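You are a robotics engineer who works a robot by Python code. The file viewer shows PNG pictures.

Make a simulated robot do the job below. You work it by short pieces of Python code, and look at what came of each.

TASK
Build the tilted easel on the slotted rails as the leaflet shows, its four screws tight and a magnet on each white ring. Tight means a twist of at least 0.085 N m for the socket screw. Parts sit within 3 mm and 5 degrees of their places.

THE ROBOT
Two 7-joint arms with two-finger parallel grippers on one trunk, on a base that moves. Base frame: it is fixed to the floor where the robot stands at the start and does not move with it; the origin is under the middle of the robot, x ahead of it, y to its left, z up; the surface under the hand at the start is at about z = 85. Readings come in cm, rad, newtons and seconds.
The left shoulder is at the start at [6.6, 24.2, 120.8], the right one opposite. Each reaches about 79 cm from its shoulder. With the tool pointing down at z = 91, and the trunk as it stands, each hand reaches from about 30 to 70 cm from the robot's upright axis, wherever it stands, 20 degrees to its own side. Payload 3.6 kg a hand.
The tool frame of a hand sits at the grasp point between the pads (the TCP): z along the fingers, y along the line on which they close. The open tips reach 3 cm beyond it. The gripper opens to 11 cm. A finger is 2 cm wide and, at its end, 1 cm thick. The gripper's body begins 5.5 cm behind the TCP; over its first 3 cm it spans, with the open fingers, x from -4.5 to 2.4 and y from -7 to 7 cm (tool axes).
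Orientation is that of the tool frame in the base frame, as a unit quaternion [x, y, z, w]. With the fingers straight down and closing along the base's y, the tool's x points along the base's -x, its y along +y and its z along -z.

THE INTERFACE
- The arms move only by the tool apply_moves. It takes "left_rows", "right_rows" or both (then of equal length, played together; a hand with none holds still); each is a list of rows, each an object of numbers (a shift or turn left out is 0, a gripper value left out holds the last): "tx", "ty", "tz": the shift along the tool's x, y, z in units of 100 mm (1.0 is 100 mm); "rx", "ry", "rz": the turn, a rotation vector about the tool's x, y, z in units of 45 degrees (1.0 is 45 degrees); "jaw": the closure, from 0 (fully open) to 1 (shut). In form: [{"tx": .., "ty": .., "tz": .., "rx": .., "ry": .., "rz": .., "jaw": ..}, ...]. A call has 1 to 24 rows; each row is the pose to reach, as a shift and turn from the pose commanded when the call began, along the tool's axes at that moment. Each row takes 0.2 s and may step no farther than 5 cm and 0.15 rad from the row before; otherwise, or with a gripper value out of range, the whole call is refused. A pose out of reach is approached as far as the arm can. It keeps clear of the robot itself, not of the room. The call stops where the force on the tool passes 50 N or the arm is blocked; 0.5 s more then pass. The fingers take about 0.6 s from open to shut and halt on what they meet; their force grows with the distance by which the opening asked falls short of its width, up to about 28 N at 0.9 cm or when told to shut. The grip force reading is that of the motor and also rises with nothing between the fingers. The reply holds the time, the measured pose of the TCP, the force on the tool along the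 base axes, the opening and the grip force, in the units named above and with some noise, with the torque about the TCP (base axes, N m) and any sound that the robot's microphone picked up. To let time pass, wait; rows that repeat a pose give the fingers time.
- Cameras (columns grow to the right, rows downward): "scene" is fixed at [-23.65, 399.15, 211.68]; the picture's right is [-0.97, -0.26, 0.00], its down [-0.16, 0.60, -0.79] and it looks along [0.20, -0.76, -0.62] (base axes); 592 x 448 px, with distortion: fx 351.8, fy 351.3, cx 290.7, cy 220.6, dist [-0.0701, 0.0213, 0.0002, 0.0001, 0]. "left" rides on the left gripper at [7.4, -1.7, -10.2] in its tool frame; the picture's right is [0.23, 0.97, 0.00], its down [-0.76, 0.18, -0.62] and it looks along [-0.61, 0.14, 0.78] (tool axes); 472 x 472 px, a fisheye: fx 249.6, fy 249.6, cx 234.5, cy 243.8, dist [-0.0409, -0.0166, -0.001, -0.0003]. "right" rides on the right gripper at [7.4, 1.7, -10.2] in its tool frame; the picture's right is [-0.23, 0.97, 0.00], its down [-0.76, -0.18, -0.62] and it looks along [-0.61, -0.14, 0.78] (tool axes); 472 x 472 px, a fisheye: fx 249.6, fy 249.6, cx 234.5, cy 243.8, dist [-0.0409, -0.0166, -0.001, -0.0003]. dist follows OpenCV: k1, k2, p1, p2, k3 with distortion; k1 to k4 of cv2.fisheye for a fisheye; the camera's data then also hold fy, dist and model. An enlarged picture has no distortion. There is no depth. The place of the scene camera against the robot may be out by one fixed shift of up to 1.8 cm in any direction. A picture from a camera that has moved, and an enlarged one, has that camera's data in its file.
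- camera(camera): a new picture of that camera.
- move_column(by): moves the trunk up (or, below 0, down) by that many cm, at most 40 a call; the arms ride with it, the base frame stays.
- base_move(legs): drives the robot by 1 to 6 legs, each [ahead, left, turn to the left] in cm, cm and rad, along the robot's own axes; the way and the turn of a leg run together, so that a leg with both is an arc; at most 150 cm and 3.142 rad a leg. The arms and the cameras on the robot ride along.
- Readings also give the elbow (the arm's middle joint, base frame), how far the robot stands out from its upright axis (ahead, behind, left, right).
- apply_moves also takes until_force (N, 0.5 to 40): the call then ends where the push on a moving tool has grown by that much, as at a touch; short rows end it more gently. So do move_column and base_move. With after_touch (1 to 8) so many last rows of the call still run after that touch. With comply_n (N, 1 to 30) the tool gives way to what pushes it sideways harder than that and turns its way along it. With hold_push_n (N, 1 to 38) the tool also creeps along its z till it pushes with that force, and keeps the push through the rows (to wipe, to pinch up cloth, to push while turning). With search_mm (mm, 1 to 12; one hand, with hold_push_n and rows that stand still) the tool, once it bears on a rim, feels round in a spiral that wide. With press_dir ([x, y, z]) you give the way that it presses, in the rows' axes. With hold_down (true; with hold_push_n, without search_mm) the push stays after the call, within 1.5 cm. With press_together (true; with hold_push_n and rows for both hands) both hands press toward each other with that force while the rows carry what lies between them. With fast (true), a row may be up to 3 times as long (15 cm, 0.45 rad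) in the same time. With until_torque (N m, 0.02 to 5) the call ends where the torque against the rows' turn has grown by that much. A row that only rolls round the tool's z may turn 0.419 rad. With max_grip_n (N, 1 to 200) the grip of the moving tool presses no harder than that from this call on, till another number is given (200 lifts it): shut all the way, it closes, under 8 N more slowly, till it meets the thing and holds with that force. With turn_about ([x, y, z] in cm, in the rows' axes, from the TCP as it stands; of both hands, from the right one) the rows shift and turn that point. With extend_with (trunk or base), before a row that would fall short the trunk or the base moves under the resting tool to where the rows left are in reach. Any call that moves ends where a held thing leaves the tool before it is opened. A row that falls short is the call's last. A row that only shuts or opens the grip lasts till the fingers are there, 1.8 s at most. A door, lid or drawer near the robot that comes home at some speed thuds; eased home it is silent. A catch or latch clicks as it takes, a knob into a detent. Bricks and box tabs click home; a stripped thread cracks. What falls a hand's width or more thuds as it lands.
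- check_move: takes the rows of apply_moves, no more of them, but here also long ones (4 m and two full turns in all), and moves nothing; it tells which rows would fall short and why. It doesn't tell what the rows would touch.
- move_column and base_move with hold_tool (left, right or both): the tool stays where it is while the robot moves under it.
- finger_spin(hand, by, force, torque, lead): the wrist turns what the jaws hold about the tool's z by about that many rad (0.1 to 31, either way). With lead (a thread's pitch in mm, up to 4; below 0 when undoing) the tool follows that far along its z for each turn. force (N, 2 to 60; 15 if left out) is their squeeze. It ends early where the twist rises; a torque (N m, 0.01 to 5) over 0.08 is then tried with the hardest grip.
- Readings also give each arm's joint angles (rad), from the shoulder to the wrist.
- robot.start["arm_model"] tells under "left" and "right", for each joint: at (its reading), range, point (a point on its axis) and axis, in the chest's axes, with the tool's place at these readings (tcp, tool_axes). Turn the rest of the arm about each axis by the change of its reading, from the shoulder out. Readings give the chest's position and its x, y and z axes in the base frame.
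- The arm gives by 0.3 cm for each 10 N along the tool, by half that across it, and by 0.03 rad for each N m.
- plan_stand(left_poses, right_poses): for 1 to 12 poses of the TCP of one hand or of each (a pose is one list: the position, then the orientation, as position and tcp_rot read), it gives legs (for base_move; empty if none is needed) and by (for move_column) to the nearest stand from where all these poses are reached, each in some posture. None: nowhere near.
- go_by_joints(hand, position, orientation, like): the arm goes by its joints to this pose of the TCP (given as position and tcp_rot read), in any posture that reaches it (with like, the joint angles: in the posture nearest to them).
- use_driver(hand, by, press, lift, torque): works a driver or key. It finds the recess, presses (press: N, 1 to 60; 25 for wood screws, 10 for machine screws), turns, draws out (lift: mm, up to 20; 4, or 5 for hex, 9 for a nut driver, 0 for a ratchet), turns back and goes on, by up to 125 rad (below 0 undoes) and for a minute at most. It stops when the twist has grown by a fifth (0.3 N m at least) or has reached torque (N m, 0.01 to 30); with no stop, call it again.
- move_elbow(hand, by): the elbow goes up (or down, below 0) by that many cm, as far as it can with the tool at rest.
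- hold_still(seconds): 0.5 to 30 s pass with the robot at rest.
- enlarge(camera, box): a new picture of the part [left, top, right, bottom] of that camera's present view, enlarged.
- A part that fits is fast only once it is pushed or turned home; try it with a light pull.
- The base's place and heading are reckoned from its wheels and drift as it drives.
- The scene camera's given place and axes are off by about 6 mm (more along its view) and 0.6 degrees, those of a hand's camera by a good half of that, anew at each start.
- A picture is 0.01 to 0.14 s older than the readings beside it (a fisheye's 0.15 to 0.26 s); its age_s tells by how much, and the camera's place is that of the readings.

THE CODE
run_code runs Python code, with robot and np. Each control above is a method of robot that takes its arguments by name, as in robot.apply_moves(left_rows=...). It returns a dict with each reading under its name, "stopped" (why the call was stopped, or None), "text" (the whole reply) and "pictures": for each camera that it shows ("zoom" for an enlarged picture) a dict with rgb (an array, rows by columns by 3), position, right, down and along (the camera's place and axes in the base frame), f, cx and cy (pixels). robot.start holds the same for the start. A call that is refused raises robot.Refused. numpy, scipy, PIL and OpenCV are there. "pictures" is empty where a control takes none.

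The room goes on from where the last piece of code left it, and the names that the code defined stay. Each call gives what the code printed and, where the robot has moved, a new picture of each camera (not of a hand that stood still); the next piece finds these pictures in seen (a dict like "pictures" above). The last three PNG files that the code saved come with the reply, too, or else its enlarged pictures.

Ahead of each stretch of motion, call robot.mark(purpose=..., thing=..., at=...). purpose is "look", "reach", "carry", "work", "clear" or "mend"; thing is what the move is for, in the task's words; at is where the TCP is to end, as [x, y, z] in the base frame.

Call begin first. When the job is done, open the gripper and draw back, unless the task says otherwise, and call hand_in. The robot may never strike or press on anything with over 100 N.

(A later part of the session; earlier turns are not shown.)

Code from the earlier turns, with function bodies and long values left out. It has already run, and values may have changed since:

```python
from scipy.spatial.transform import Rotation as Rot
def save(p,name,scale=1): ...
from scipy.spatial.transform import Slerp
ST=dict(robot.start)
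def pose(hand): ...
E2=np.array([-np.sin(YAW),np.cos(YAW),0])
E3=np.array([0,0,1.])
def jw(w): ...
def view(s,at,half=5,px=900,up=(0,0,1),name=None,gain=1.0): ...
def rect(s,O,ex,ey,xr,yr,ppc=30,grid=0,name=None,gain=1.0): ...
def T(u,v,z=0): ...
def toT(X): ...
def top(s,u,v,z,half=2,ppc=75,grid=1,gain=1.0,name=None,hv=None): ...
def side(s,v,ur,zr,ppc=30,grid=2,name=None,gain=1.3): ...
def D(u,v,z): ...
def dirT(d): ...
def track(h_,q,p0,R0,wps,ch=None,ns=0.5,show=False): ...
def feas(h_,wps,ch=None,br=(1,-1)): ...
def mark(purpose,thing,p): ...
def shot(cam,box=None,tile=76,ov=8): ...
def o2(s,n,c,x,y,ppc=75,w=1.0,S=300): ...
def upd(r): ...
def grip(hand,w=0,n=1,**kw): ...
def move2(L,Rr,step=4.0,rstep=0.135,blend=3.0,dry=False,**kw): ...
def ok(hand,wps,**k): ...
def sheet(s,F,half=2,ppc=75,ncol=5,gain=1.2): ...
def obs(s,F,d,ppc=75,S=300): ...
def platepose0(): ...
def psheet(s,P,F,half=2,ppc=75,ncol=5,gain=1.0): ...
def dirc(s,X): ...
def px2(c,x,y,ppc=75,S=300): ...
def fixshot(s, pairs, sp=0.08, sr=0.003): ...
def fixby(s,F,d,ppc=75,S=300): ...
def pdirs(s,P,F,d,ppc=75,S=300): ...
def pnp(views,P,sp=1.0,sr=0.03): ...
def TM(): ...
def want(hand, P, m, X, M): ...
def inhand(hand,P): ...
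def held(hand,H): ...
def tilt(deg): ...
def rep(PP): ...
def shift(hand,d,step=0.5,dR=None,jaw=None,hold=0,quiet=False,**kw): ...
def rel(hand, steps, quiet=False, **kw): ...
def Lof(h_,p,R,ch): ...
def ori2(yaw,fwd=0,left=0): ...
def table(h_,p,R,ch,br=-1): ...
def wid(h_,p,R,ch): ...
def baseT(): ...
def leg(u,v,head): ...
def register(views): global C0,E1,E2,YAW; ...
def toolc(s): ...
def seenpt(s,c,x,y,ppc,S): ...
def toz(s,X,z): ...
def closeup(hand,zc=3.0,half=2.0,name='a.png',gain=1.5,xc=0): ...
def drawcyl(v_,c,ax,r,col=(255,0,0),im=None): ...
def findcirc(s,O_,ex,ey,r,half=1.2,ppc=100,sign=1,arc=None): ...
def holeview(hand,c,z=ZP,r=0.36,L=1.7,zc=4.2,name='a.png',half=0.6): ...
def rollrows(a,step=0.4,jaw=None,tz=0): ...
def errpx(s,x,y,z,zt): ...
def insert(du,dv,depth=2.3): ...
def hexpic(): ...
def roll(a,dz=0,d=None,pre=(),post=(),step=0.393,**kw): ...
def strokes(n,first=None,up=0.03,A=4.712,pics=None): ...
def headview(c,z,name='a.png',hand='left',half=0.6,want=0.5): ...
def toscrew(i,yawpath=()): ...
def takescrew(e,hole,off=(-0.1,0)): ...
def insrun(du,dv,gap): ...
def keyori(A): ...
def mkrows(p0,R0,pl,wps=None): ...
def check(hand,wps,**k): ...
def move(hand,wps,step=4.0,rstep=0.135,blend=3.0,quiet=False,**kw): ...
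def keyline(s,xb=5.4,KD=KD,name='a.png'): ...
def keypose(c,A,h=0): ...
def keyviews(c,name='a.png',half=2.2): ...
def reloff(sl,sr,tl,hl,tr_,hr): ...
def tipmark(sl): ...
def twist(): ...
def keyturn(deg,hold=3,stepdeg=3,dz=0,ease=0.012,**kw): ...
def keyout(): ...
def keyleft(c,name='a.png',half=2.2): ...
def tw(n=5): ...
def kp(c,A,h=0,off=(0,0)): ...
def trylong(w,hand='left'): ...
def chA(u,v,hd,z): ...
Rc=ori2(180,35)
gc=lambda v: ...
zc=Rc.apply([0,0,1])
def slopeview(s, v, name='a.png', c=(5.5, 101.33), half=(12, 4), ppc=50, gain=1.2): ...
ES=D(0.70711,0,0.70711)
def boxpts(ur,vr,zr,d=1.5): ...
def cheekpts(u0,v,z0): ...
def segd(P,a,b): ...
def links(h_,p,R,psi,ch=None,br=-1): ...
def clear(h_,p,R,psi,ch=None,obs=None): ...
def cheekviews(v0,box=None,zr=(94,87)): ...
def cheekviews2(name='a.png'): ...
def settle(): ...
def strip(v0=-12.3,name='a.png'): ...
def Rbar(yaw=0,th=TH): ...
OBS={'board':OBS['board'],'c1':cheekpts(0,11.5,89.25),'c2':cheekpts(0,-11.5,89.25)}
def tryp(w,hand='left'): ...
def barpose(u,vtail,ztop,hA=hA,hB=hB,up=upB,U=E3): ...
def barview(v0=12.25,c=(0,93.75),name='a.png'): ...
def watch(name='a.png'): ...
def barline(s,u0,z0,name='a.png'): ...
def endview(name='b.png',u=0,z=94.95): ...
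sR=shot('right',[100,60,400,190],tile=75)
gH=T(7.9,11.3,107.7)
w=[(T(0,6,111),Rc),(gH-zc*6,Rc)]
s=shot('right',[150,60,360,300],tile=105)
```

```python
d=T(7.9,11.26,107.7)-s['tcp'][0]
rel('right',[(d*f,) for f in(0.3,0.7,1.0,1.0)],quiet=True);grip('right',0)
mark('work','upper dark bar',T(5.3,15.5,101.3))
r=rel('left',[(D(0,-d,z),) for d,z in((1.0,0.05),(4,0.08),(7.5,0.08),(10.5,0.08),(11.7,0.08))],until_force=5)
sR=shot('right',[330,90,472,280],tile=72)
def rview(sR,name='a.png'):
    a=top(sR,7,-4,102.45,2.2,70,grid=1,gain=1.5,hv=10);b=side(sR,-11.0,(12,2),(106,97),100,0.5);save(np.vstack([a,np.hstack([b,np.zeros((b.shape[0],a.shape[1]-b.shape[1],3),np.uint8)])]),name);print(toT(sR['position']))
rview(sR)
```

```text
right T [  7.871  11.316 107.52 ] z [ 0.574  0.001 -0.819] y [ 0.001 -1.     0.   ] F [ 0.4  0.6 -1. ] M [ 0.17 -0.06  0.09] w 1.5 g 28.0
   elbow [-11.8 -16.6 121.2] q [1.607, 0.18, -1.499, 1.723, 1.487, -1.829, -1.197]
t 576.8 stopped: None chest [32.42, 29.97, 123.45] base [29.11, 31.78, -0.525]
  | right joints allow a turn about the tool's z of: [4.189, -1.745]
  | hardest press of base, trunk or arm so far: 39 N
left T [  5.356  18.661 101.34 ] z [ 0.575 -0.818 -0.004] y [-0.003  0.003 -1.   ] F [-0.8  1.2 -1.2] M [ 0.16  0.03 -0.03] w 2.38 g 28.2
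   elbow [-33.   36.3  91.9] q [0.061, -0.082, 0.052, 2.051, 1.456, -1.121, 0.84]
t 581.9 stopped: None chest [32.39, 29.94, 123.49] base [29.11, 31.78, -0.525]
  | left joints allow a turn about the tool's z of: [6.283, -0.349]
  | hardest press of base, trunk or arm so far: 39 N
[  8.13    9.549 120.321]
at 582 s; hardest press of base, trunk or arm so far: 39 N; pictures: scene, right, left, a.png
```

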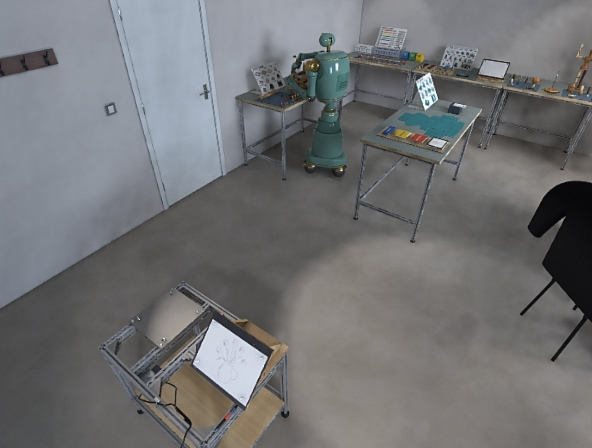

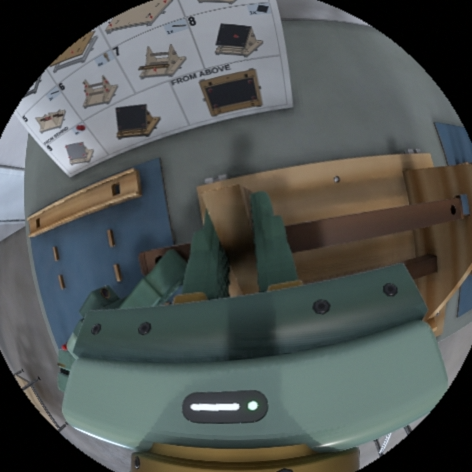

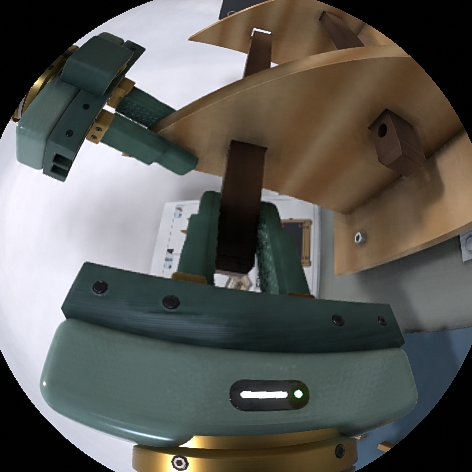

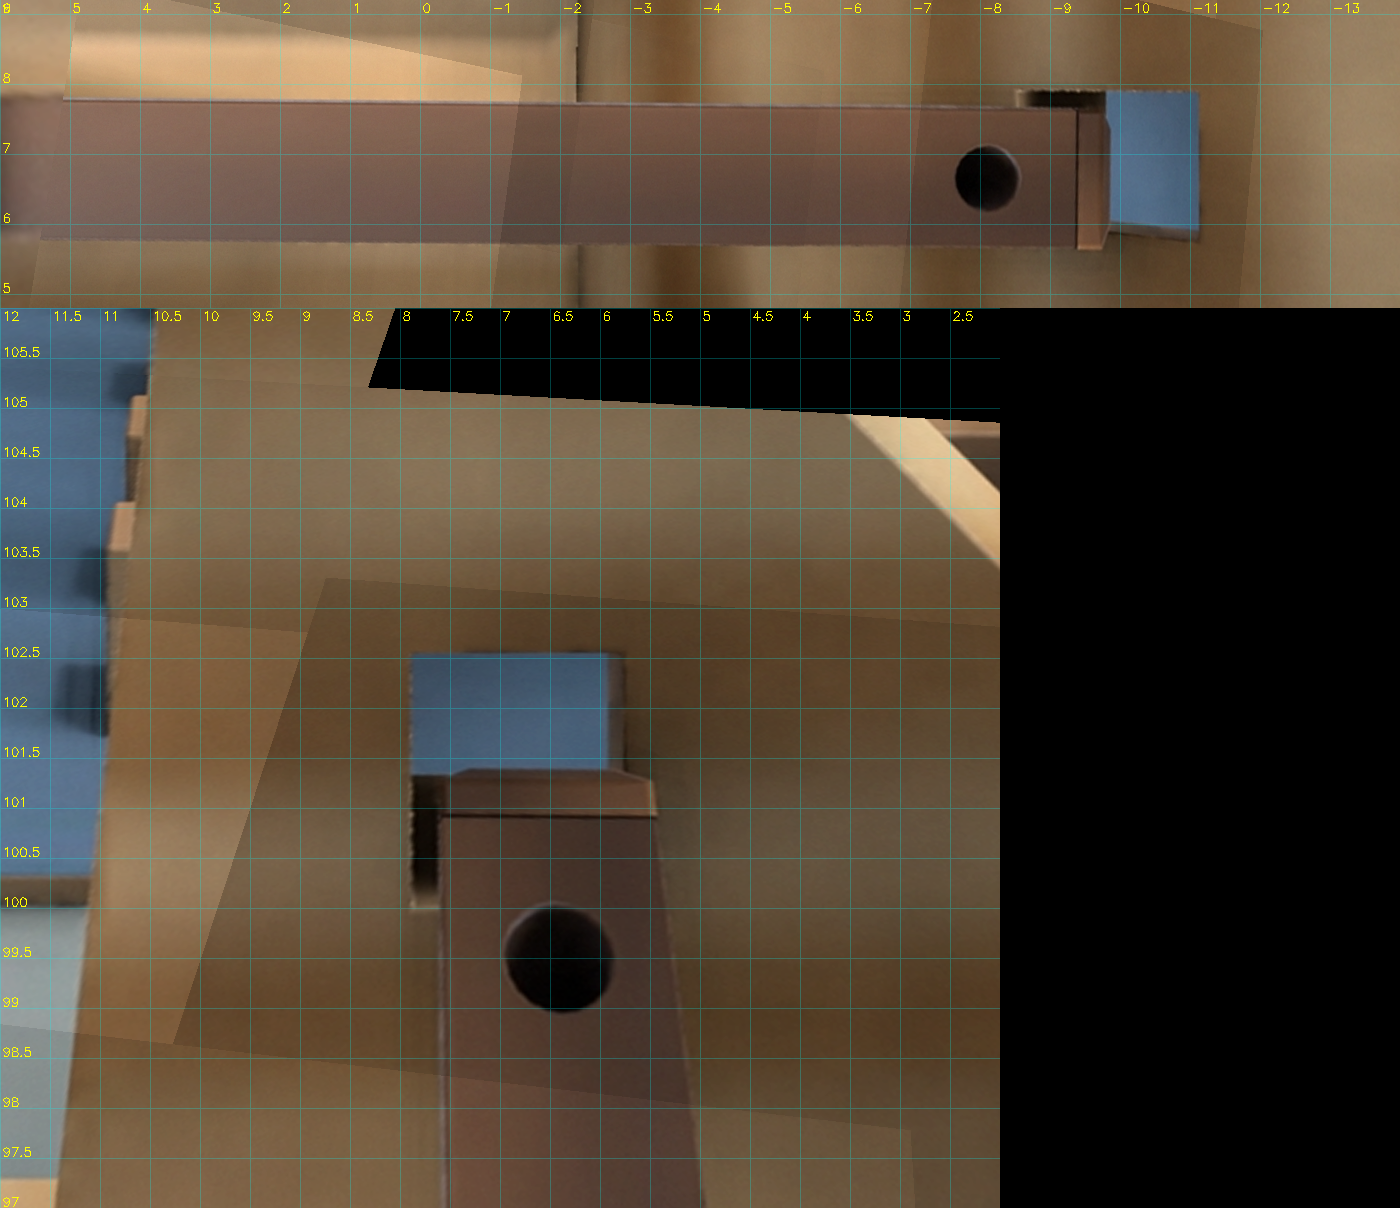

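```python
s=barview(-10.75,(7.05,101.3));side(s,-11.0,(10.5,2.5),(105,97.5),110,0.5,'a.png')
```

```text
[260.458  35.725] [  5.437  18.58  101.326] [ -6.942  22.732 103.432]
at 582 s; hardest press of base, trunk or arm so far: 39 N; pictures: a.png
```

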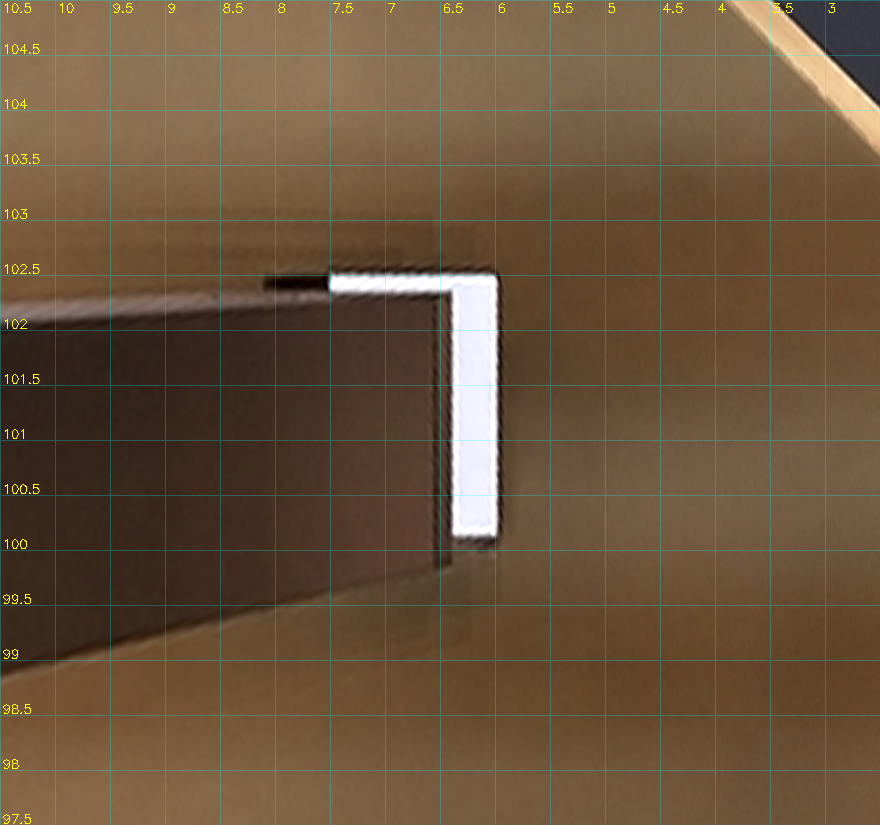

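```python
p0,R0=pose('left');c=T(7,11.5,101.3);rv=D(-0.0028,0,np.radians(0.5));dp=c+Rot.from_rotvec(rv).apply(p0-c)-p0
r=rel('left',[(dp-E2*d,rv) for d in(0.2,1.0,2.0,2.85,2.85)],until_force=5)
sR=shot('right',[330,90,472,280],tile=72);rview(sR)
s=shot('left',[180,120,310,280],tile=80);s['tcp']=toolc(s);print(toT(s['tcp'][0]),toT(s['position']))
rect(s,T(6.03,0,0),E2,E3,(18,10),(106,98.5),ppc=100,grid=0.5,name='b.png',gain=2.0)
```

```text
left T [  5.262  15.973 101.23 ] z [ 0.582 -0.813  0.001] y [-0.003 -0.003 -1.   ] F [-1.6  1.  -2.3] M [ 0.22 -0.04 -0.06] w 2.38 g 27.7
   elbow [-33.1  36.2  92. ] q [0.066, -0.093, -0.037, 2.037, 1.358, -1.025, 0.845]
t 583.5 stopped: None chest [32.32, 29.92, 123.44] base [29.11, 31.78, -0.525]
  | left joints allow a turn about the tool's z of: [6.283, 0.0]
  | hardest press of base, trunk or arm so far: 39 N
[  8.143   9.543 120.321]
[  5.436  15.952 101.288] [ -6.964  20.05  103.382]
at 584 s; hardest press of base, trunk or arm so far: 39 N; pictures: scene, left, a.png, b.png
```

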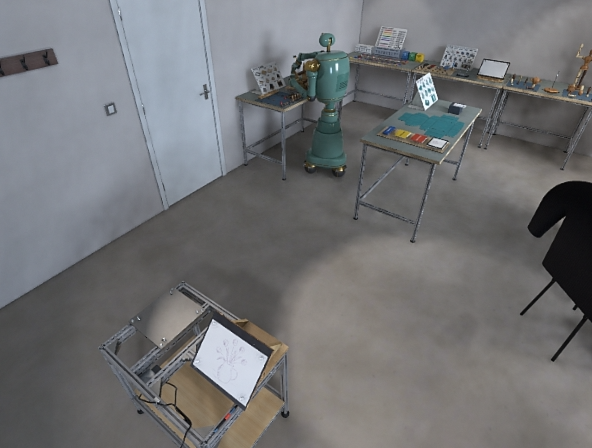

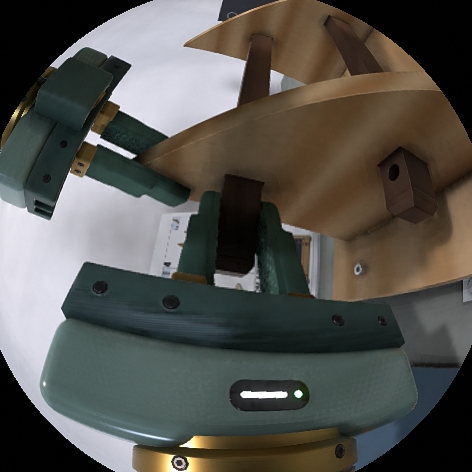

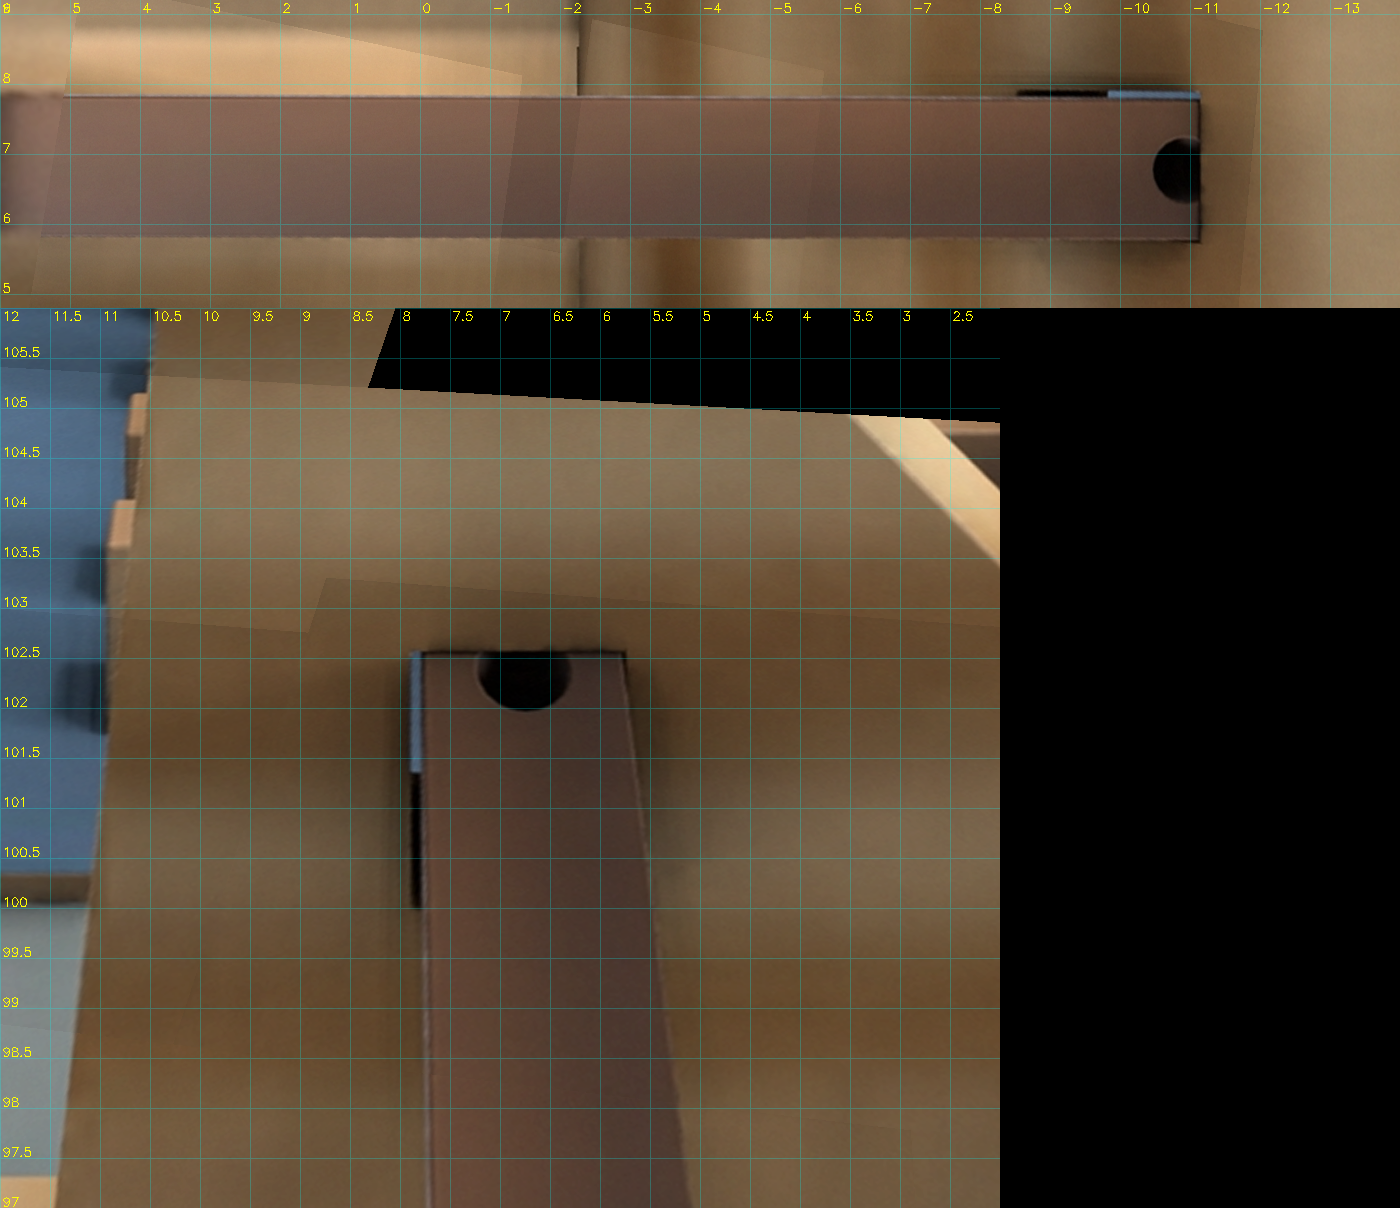

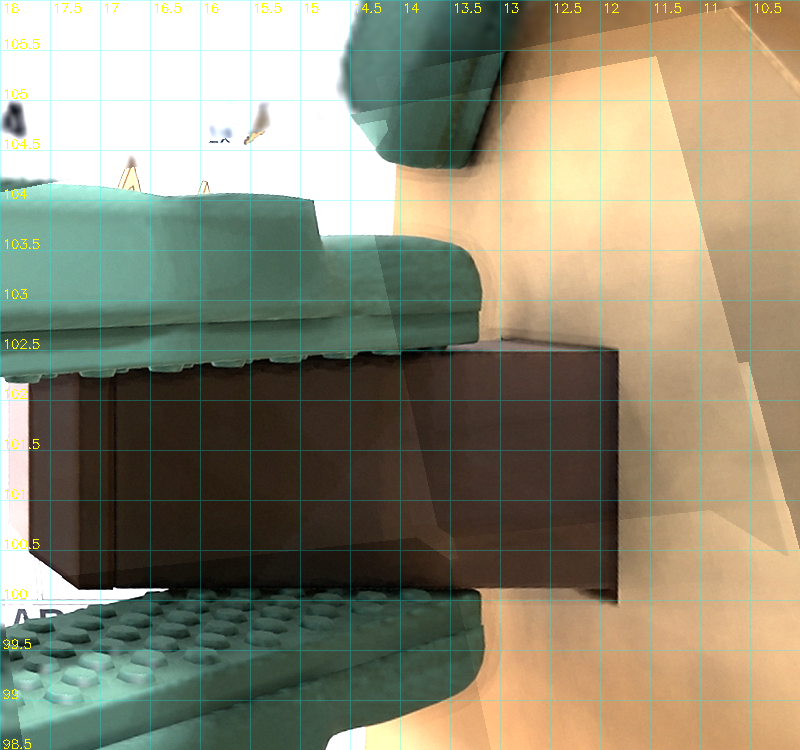

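```python
r=rel('left',[(D(0,-d,-0.04),) for d in(0.35,0.7)],quiet=True,until_force=6);print(r['stopped'])
r=rel('left',[(D(0,0,0),None,jw(3.0)),(D(0,0.1,0),None,jw(3.0)),(D(0,1.1,0),None,jw(3.0)),(D(0,1.95,0),None,jw(3.0)),(D(0,1.95,0),None,jw(3.0))],quiet=True)
grip('left',0)
r=rel('left',[(D(0,-d,0),) for d in(0.6,1.3,1.85,1.85,1.85)],until_force=6)
sR=shot('right',[330,90,472,280],tile=72);rview(sR)
s=shot('left',[180,120,310,280],tile=80);s['tcp']=toolc(s);print(toT(s['tcp'][0]),toT(s['position']))
rect(s,T(6.03,0,0),E2,E3,(18,10),(106,98.5),ppc=100,grid=0.5,name='b.png',gain=2.0)
```

```text
None
left T [  5.233  17.181 101.23 ] z [ 0.585 -0.811 -0.001] y [-0.006 -0.003 -1.   ] F [-1.4 -0.1 -0.1] M [ 0.04 -0.02  0.02] w 2.36 g 28.6
   elbow [-32.2  38.9  92.2] q [0.063, 0.009, -0.068, 2.047, 1.375, -0.948, 0.873]
t 586.4 stopped: None chest [32.24, 29.92, 123.55] base [29.11, 31.78, -0.525]
  | left joints allow a turn about the tool's z of: [6.283, -0.873]
  | hardest press of base, trunk or arm so far: 39 N
left T [  5.207  15.386 101.32 ] z [ 0.585 -0.811 -0.004] y [-0.008 -0.001 -1.   ] F [-2.3  0.7  0.2] M [-0.01 -0.03 -0.02] w 2.4 g 27.9
   elbow [-32.1  37.5  92.1] q [0.073, -0.03, -0.099, 2.033, 1.316, -0.935, 0.876]
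t 587.6 stopped: None chest [32.25, 29.93, 123.55] base [29.11, 31.78, -0.525]
  | left joints allow a turn about the tool's z of: [6.283, -0.349]
  | hardest press of base, trunk or arm so far: 39 N
[  8.149   9.556 120.321]
[  5.346  15.345 101.233] [ -7.055  19.414 103.373]
at 588 s; hardest press of base, trunk or arm so far: 39 N; pictures: scene, left, a.png, b.png
```

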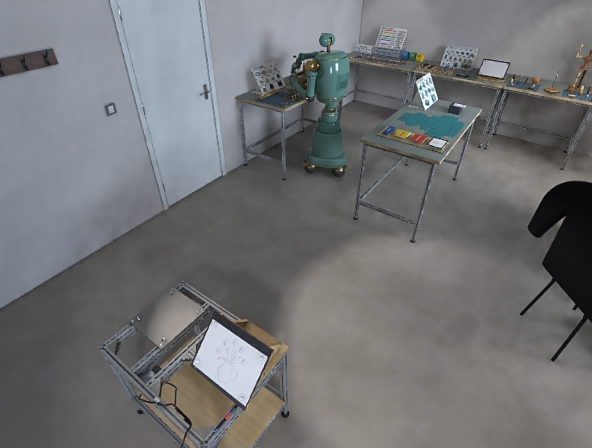

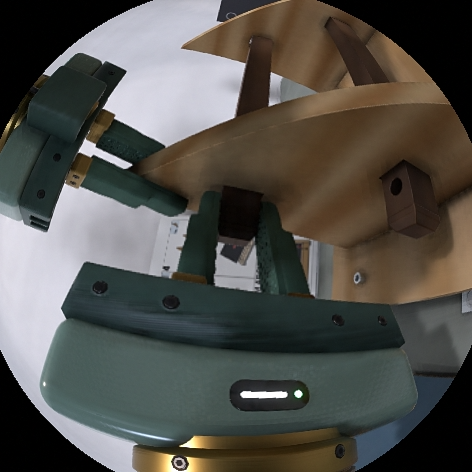

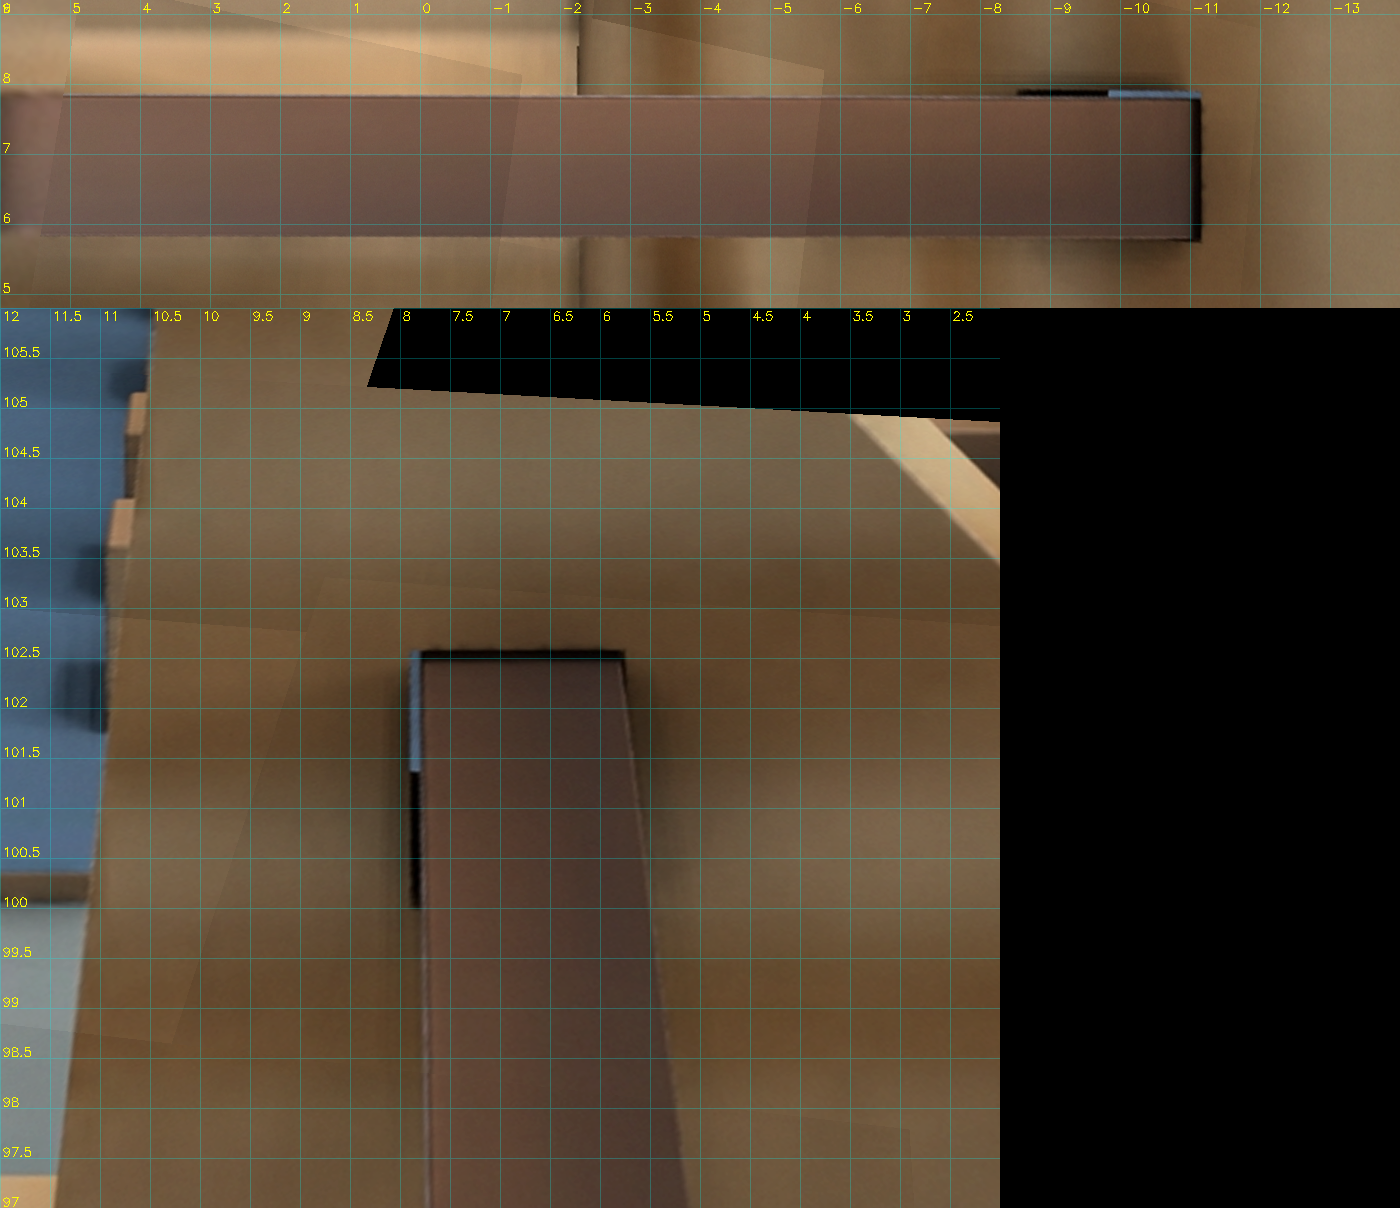

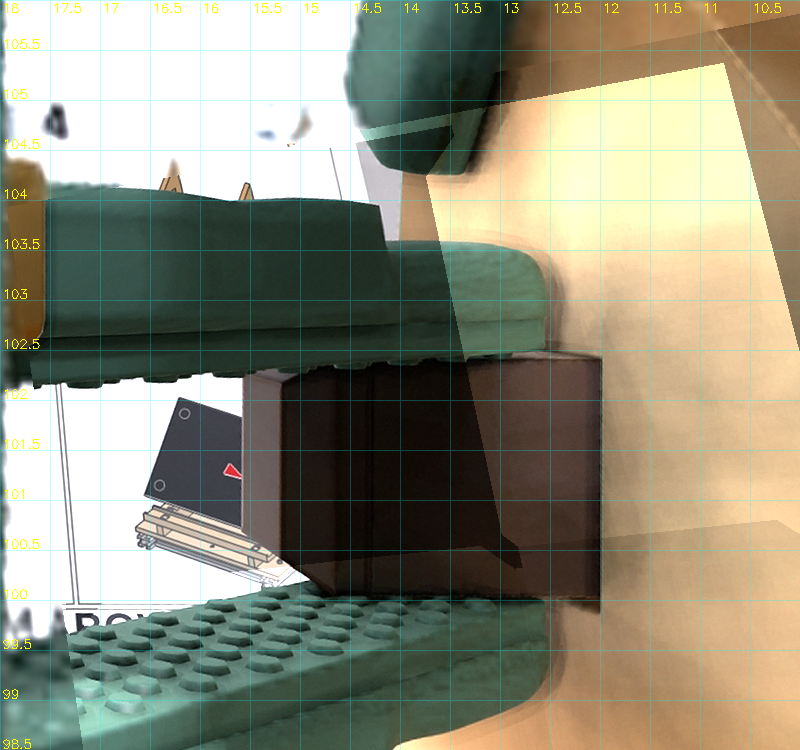

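```python
PL=ori2(90,0,-50);PR=ori2(-90,0,50);print(dirT(PL.apply([0,0,1])),dirT(PL.apply([1,0,0])),dirT(PR.apply([0,0,1])),dirT(PR.apply([1,0,0])))
OBS['bars']=np.vstack([boxpts((-1,1),(-15.3,15.3),(92.5,95)),boxpts((6,8),(-15.3,15.3),(100,102.5))])
def pegpose(hand,u,v,ztop,yaw=0):
    Rz=Rot.from_rotvec(E3*np.radians(yaw));sg=1 if hand=='left' else -1
    return T(u,v,ztop+0.5)+Rz.apply(E2*2.2*sg),Rz*(PL if hand=='left' else PR)
feas('left',[pegpose('left',-12.8,41,90.9),pegpose('left',-12.8,41,96),pegpose('left',-12.8,36.5,90.9),pegpose('left',0,13.15,97.4),pegpose('left',0,13.15,101.5),pegpose('left',7,13.15,105),pegpose('left',7,13.15,109)],br=(-1,))
PP=[pegpose('right',-12.8,27.5,90.9),pegpose('right',-12.8,32,90.9),pegpose('right',-12.8,27.5,90.9,-25),pegpose('right',-12.8,32,90.9,-25),pegpose('right',-12.8,32,97),pegpose('right',0,-13.15,97.4),pegpose('right',0,-13.15,101.5),pegpose('right',7,-13.15,105),pegpose('right',7,-13.15,109)]
feas('right',PP,br=(-1,))
def showclear(h_,p,R,psis,keys=('c1','c2','edge','bars','board')):
    for psi in psis:
        c=clear(h_,p,R,psi,obs={k:OBS[k] for k in keys})
        if c: print('  ',psi,c[0],c[1],{k:min(float(x) for x in v) for k,v in c[2].items()})
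for i in(0,2,5): print(i);showclear('right',*PP[i],(40,70,100,130))
```

```text
[-0.    -0.766 -0.643] [-0.    -0.643  0.766] [ 0.     0.766 -0.643] [0.    0.643 0.766]
[-13.  43.  91.] L35  -1:[(25, 100)][ 2.3 -2.2  2.5]
[-13.  43.  96.] L32  -1:[(35, 90)][ 2.4 -2.1  2.6]
[-13.  39.  91.] L32  -1:[(20, 105)][ 2.2 -2.2  2.7]
[ 0. 15. 98.] L38  -1:[(80, 120), (130, 130)][ 2.1 -0.2  2.5]
[  0.  15. 102.] L36  -1:[(-10, -5), (95, 120)][ 2.2 -0.3  2.6]
[  7.  15. 106.] L42  -1:[(-10, -10), (70, 115)][ 2.4 -0.6  2.5]
[  7.  15. 110.] L42  -1:[(0, 10), (80, 115)][ 2.5 -0.7  2.5]
[-13.  25.  91.] L40  -1:[(-10, 15), (95, 140)][ 0.8 -0.3 -2.5]
[-13.  30.  91.] L43  -1:[(-5, 10), (85, 140)][ 1.  -0.4 -2.6]
[-14.  26.  91.] L36  -1:[(-20, -20), (20, 140)][ 0.7 -1.2 -2.5]
[-14.  30.  91.] L39  -1:[(15, 130)][ 0.7 -1.2 -2.3]
[-13.  30.  98.] L40  -1:[(70, 150)][ 1.1 -0.4 -2.5]
[ -0. -15.  98.] L49  -1:[(20, 95)][ 2.4 -2.1  2.5]
[ -0. -15. 102.] L48  -1:[(30, 90)][ 2.5 -2.   2.6]
[  7. -15. 106.] L54  -1:[(20, 75), (130, 130)][ 2.5 -2.2  2.6]
[  7. -15. 110.] L54  -1:[(30, 70), (130, 130)][ 2.6 -2.2  2.7]
0
   40 [-26. -14.  97.] -0.02 {'c1': 7.7, 'c2': 10.6, 'edge': 14.2, 'bars': 12.4, 'board': 36.0}
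   70 [-19. -18. 104.] -0.1 {'c1': 7.7, 'c2': 12.2, 'edge': 14.2, 'bars': 12.4, 'board': 30.1}
   100 [-13. -16. 114.] 0.22 {'c1': 7.7, 'c2': 17.0, 'edge': 14.2, 'bars': 12.4, 'board': 31.0}
   130 [-11. -10. 124.] 0.22 {'c1': 7.7, 'c2': 21.1, 'edge': 14.2, 'bars': 12.4, 'board': 39.1}
2
   40 [-28. -14.  96.] 0.4 {'c1': 8.7, 'c2': 12.8, 'edge': 12.7, 'bars': 16.3, 'board': 36.4}
   70 [-19. -17. 104.] 0.47 {'c1': 8.6, 'c2': 12.2, 'edge': 12.7, 'bars': 16.3, 'board': 31.1}
   100 [-13. -14. 114.] 0.47 {'c1': 8.6, 'c2': 18.3, 'edge': 12.7, 'bars': 16.3, 'board': 33.3}
   130 [-11.  -6. 124.] 0.21 {'c1': 8.6, 'c2': 24.1, 'edge': 12.7, 'bars': 16.3, 'board': 42.1}
5
   40 [-28. -29. 104.] 0.43 {'c1': 33.1, 'c2': 10.3, 'edge': 42.3, 'bars': 9.3, 'board': 17.1}
   70 [-29. -34. 111.] 0.34 {'c1': 33.1, 'c2': 10.3, 'edge': 42.3, 'bars': 9.3, 'board': 15.1}
   100 [-27. -36. 120.] 0.02 {'c1': 33.1, 'c2': 10.3, 'edge': 42.3, 'bars': 9.3, 'board': 14.6}
   130 [-23. -33. 128.] -0.05 {'c1': 33.1, 'c2': 10.3, 'edge': 42.3, 'bars': 9.3, 'board': 16.5}
at 588 s; hardest press of base, trunk or arm so far: 39 N; pictures: none, as the robot has not moved
```

```python
PR=ori2(90,0,32);print(dirT(PR.apply([0,0,1])),dirT(PR.apply([1,0,0])))
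def pegpose(hand,u,v,ztop,yaw=0):
    Rz=Rot.from_rotvec(E3*np.radians(yaw))
    return (T(u,v,ztop+0.5)+Rz.apply(E2*2.2),Rz*PL) if hand=='left' else (T(u,v,ztop+0.8)-Rz.apply(E2*1.72),Rz*PR)
PP=[pegpose('right',-12.8,27.5,90.9,-15),pegpose('right',-12.8,32,90.9,-15),pegpose('right',-12.8,27.5,90.9,-30),pegpose('right',-12.8,32,90.9,-30),pegpose('right',-12.8,32,97,-30),pegpose('right',0,-13.15,97.4),pegpose('right',0,-13.15,101.5),pegpose('right',7,-13.15,105),pegpose('right',7,-13.15,109)]
feas('right',PP,br=(-1,))
for i in(0,2,3,5,7): print(i,'cam',toT(PP[i][0]+PP[i][1].apply([7.4,1.7,-10.2])));showclear('right',*PP[i],(60,90,120))
```

```text
[-0.     0.53  -0.848] [-0.    -0.848 -0.53 ]
[-13.  26.  92.] L39  -1:[(-5, 140)][ 1.2 -1.4  0.7]
[-13.  30.  92.] L42  -1:[(5, 125)][ 1.2 -1.4  0.7]
[-14.  26.  92.] L38  -1:[(-10, 135)][ 1.1 -1.6  1.1]
[-14.  31.  92.] L41  -1:[(0, 120)][ 1.  -1.6  1.1]
[-14.  31.  98.] L40  -1:[(15, 125)][ 1.2 -1.7  1.3]
[ -0. -15.  98.] L46  -1:[(25, 120)][ 2.2 -2.1 -0.4]
[ -0. -15. 102.] L45  -1:[(30, 115)][ 2.3 -2.1 -0.4]
[  7. -15. 106.] L52  -1:[(25, 105)][ 2.3 -2.3 -0.3]
[  7. -15. 110.] L52  -1:[(30, 100)][ 2.4 -2.4 -0.2]
0 cam [-17.91   14.996  96.429]
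   60 [-19. -12. 103.] 0.49 {'c1': 11.4, 'c2': 11.2, 'edge': 15.4, 'bars': 15.4, 'board': 35.3}
   90 [-13. -12. 113.] 0.45 {'c1': 11.4, 'c2': 17.9, 'edge': 15.4, 'bars': 15.4, 'board': 34.8}
   120 [-11.  -8. 124.] 0.28 {'c1': 11.4, 'c2': 24.0, 'edge': 15.4, 'bars': 15.4, 'board': 41.1}
2 cam [-20.973  16.745  96.429]
   60 [-19. -11. 102.] 0.45 {'c1': 12.0, 'c2': 10.9, 'edge': 14.9, 'bars': 17.0, 'board': 36.4}
   90 [-13. -11. 113.] 0.4 {'c1': 12.0, 'c2': 17.8, 'edge': 14.9, 'bars': 17.0, 'board': 36.4}
   120 [-11.  -6. 124.] 0.22 {'c1': 12.0, 'c2': 24.7, 'edge': 14.9, 'bars': 17.0, 'board': 42.6}
3 cam [-20.973  21.245  96.429]
   60 [-18.  -7. 103.] 0.31 {'c1': 14.0, 'c2': 12.0, 'edge': 14.9, 'bars': 19.1, 'board': 40.7}
   90 [-13.  -6. 113.] 0.25 {'c1': 15.8, 'c2': 18.5, 'edge': 14.9, 'bars': 19.2, 'board': 40.9}
   120 [-12.  -2. 123.] 0.09 {'c1': 15.8, 'c2': 26.1, 'edge': 14.9, 'bars': 19.2, 'board': 45.5}
5 cam [ -1.7   -26.551 102.929]
   60 [-27. -33. 109.] 0.65 {'c1': 30.6, 'c2': 8.4, 'edge': 41.4, 'bars': 8.1, 'board': 18.0}
   90 [-27. -35. 119.] 0.49 {'c1': 30.6, 'c2': 8.4, 'edge': 41.4, 'bars': 8.1, 'board': 16.9}
   120 [-24. -34. 128.] 0.12 {'c1': 30.6, 'c2': 8.4, 'edge': 41.4, 'bars': 8.1, 'board': 20.1}
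7 cam [  5.3   -26.551 110.529]
   60 [-21. -30. 115.] 0.49 {'c1': 30.7, 'c2': 8.6, 'edge': 46.3, 'bars': 11.8, 'board': 18.8}
   90 [-21. -32. 123.] 0.27 {'c1': 30.7, 'c2': 8.6, 'edge': 47.9, 'bars': 11.8, 'board': 20.0}
   120 [-20. -30. 131.] -0.11 {'c1': 30.7, 'c2': 8.6, 'edge': 47.9, 'bars': 11.8, 'board': 24.2}
at 588 s; hardest press of base, trunk or arm so far: 39 N; pictures: none, as the robot has not moved
```

```python
pl0,Rl0=pose('left');pr0,Rr0=pose('right')
gl=pegpose('left',-12.8,41,90.9);gr=pegpose('right',-12.8,27.5,90.9,-15)
Sl=Slerp([0,1],Rot.concatenate([Rl0,PL]));Sr=Slerp([0,1],Rot.concatenate([Rr0,gr[1]]))
WL=[(pl0+D(-1,5,0),Rl0),(T(-3,35,102),Sl(0.45)),(gl[0]+D(0,2,4.5),PL,jw(3.0))]
WR=[(pr0-zc*6,Rr0),(T(-7,17,109),Sr(0.55)),(gr[0]+D(-0.3,-1.2,4.5),gr[1],jw(3.0))]
move2(WL,WR,dry=True)
_,_,Q=track('left',np.array(ST['left_joint angles']),pl0,Rl0,WL,show=True)
_,_,Q=track('right',np.array(ST['right_joint angles']),pr0,Rr0,WR,show=True)
showclear('left',*gl,(20,40,60),('pegs','edge'));showclear('left',*WL[1],(0,20,40,60),('pegs','edge'))
tryp(WL+[gl,pegpose('left',-12.8,41,96),pegpose('left',0,16,101.5),pegpose('left',0,13.15,97.4)])
```

```text
18 every row is in reach
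0.4 [ 0.06  0.12 -0.13  2.06  1.36 -0.83  0.91] e 0.000 elb [-32.  42.  92.]
1.1 [ 0.    0.22 -0.07  2.13  1.43 -0.85  0.99] e 0.000 elb [-33.  46.  93.]
2.0 [-0.29  0.7   0.32  2.36  1.78 -1.14  1.82] e 0.000 elb [-37.  61. 101.]
3.0 [-0.65  0.86  0.61  2.16  2.36 -1.68  2.31] e 0.000 elb [-41.  65. 108.]
0.4 [ 1.65  0.19 -1.49  1.76  1.55 -1.87 -1.15] e 0.000 elb [-12. -17. 123.]
1.0 [ 1.72  0.19 -1.47  1.84  1.68 -1.95 -1.01] e 0.000 elb [-12. -17. 125.]
2.1 [ 1.73  0.14 -1.53  1.98  1.91 -1.67  0.14] e 0.000 elb [-12. -15. 125.]
3.0 [ 1.29  0.11 -1.64  2.03  1.31 -1.35  0.87] e 0.000 elb [-14. -14. 111.]
   20 [-39.  49.  94.] 0.0 {'pegs': 10.2, 'edge': 14.2}
   40 [-41.  56.  98.] 0.4 {'pegs': 10.2, 'edge': 14.2}
   60 [-41.  63. 104.] 0.4 {'pegs': 10.2, 'edge': 14.2}
   0 [-33.  42.  92.] 0.16 {'pegs': 13.7, 'edge': 13.7}
   20 [-36.  50.  94.] 0.16 {'pegs': 15.4, 'edge': 16.2}
   40 [-37.  58.  99.] 0.16 {'pegs': 15.4, 'edge': 19.2}
   60 [-36.  64. 105.] 0.16 {'pegs': 15.4, 'edge': 22.7}
24 every row is in reach
at 588 s; hardest press of base, trunk or arm so far: 39 N; pictures: scene
```

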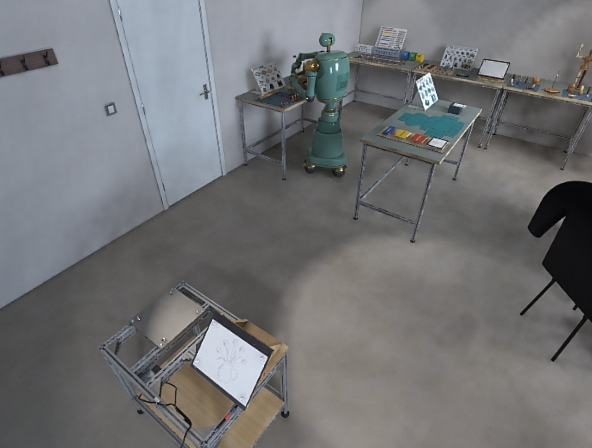

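```python
rel('left',[(D(0,-0.07,0),)],quiet=True)
mark('clear','upper bar and left cheek',WL[0][0])
Z={'tx':0,'ty':0,'tz':0,'rx':0,'ry':0,'rz':0}
r=upd(robot.apply_moves(left_rows=[dict(Z,jaw=jw(3.1))]*2,right_rows=[dict(Z,jaw=jw(3.0))]*2));print(ST['left_grip_width'],ST['right_grip_width'])
mark('reach','wooden pegs',gl[0]);move2(WL,WR);settle()
sL=shot('left',[170,110,320,290],tile=75);sL['tcp']=toolc(sL);sR=shot('right',[170,110,320,290],tile=75);sR['tcp']=toolc(sR)
for s in(sL,sR): print(toT(s['tcp'][0]),toT(s['position']))
save(np.hstack([view(sL,T(-12.8,41,89),4,750,gain=1.1)['rgb'],view(sR,T(-12.8,27.5,89),4,750,gain=1.1)['rgb']]),'a.png')
save(np.hstack([top(sL,-12.8,41,90.9,3,125,grid=0.5),top(sR,-12.8,27.5,90.9,3,125,grid=0.5)]),'b.png')
```

```text
3.09 3.0
left T [-12.928  45.28   95.67 ] z [ 0.004 -0.769 -0.639] y [-1.     0.001 -0.007] F [1.  0.1 0.1] M [-0.02  0.02 -0.02] w 3.09 g 0.0
   elbow [-41.1  66.4 110.1] q [-0.737, 0.927, 0.614, 2.168, 2.353, -1.546, 2.215]
right T [-13.504  24.809  96.43 ] z [ 0.132  0.506 -0.852] y [-0.966  0.259  0.005] F [-0.4  0.1  0.1] M [-0.03 -0.   -0.01] w 3.0 g 0.1
   elbow [-13.5 -13.9 111.8] q [1.3, 0.101, -1.642, 2.028, 1.316, -1.353, 0.881]
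t 592.9 stopped: None chest [32.35, 30.04, 123.7] base [29.11, 31.78, -0.525]
  | left joints allow a turn about the tool's z of: [6.109, -1.047]
  | right joints allow a turn about the tool's z of: [2.269, -5.411]
  | hardest press of base, trunk or arm so far: 39 N
[-12.864  45.002  95.743] [-10.914  48.153 108.439]
[-13.659  24.715  96.459] [-18.242  13.564 101.154]
at 593 s; hardest press of base, trunk or arm so far: 39 N; pictures: scene, right, left, a.png, b.png
```

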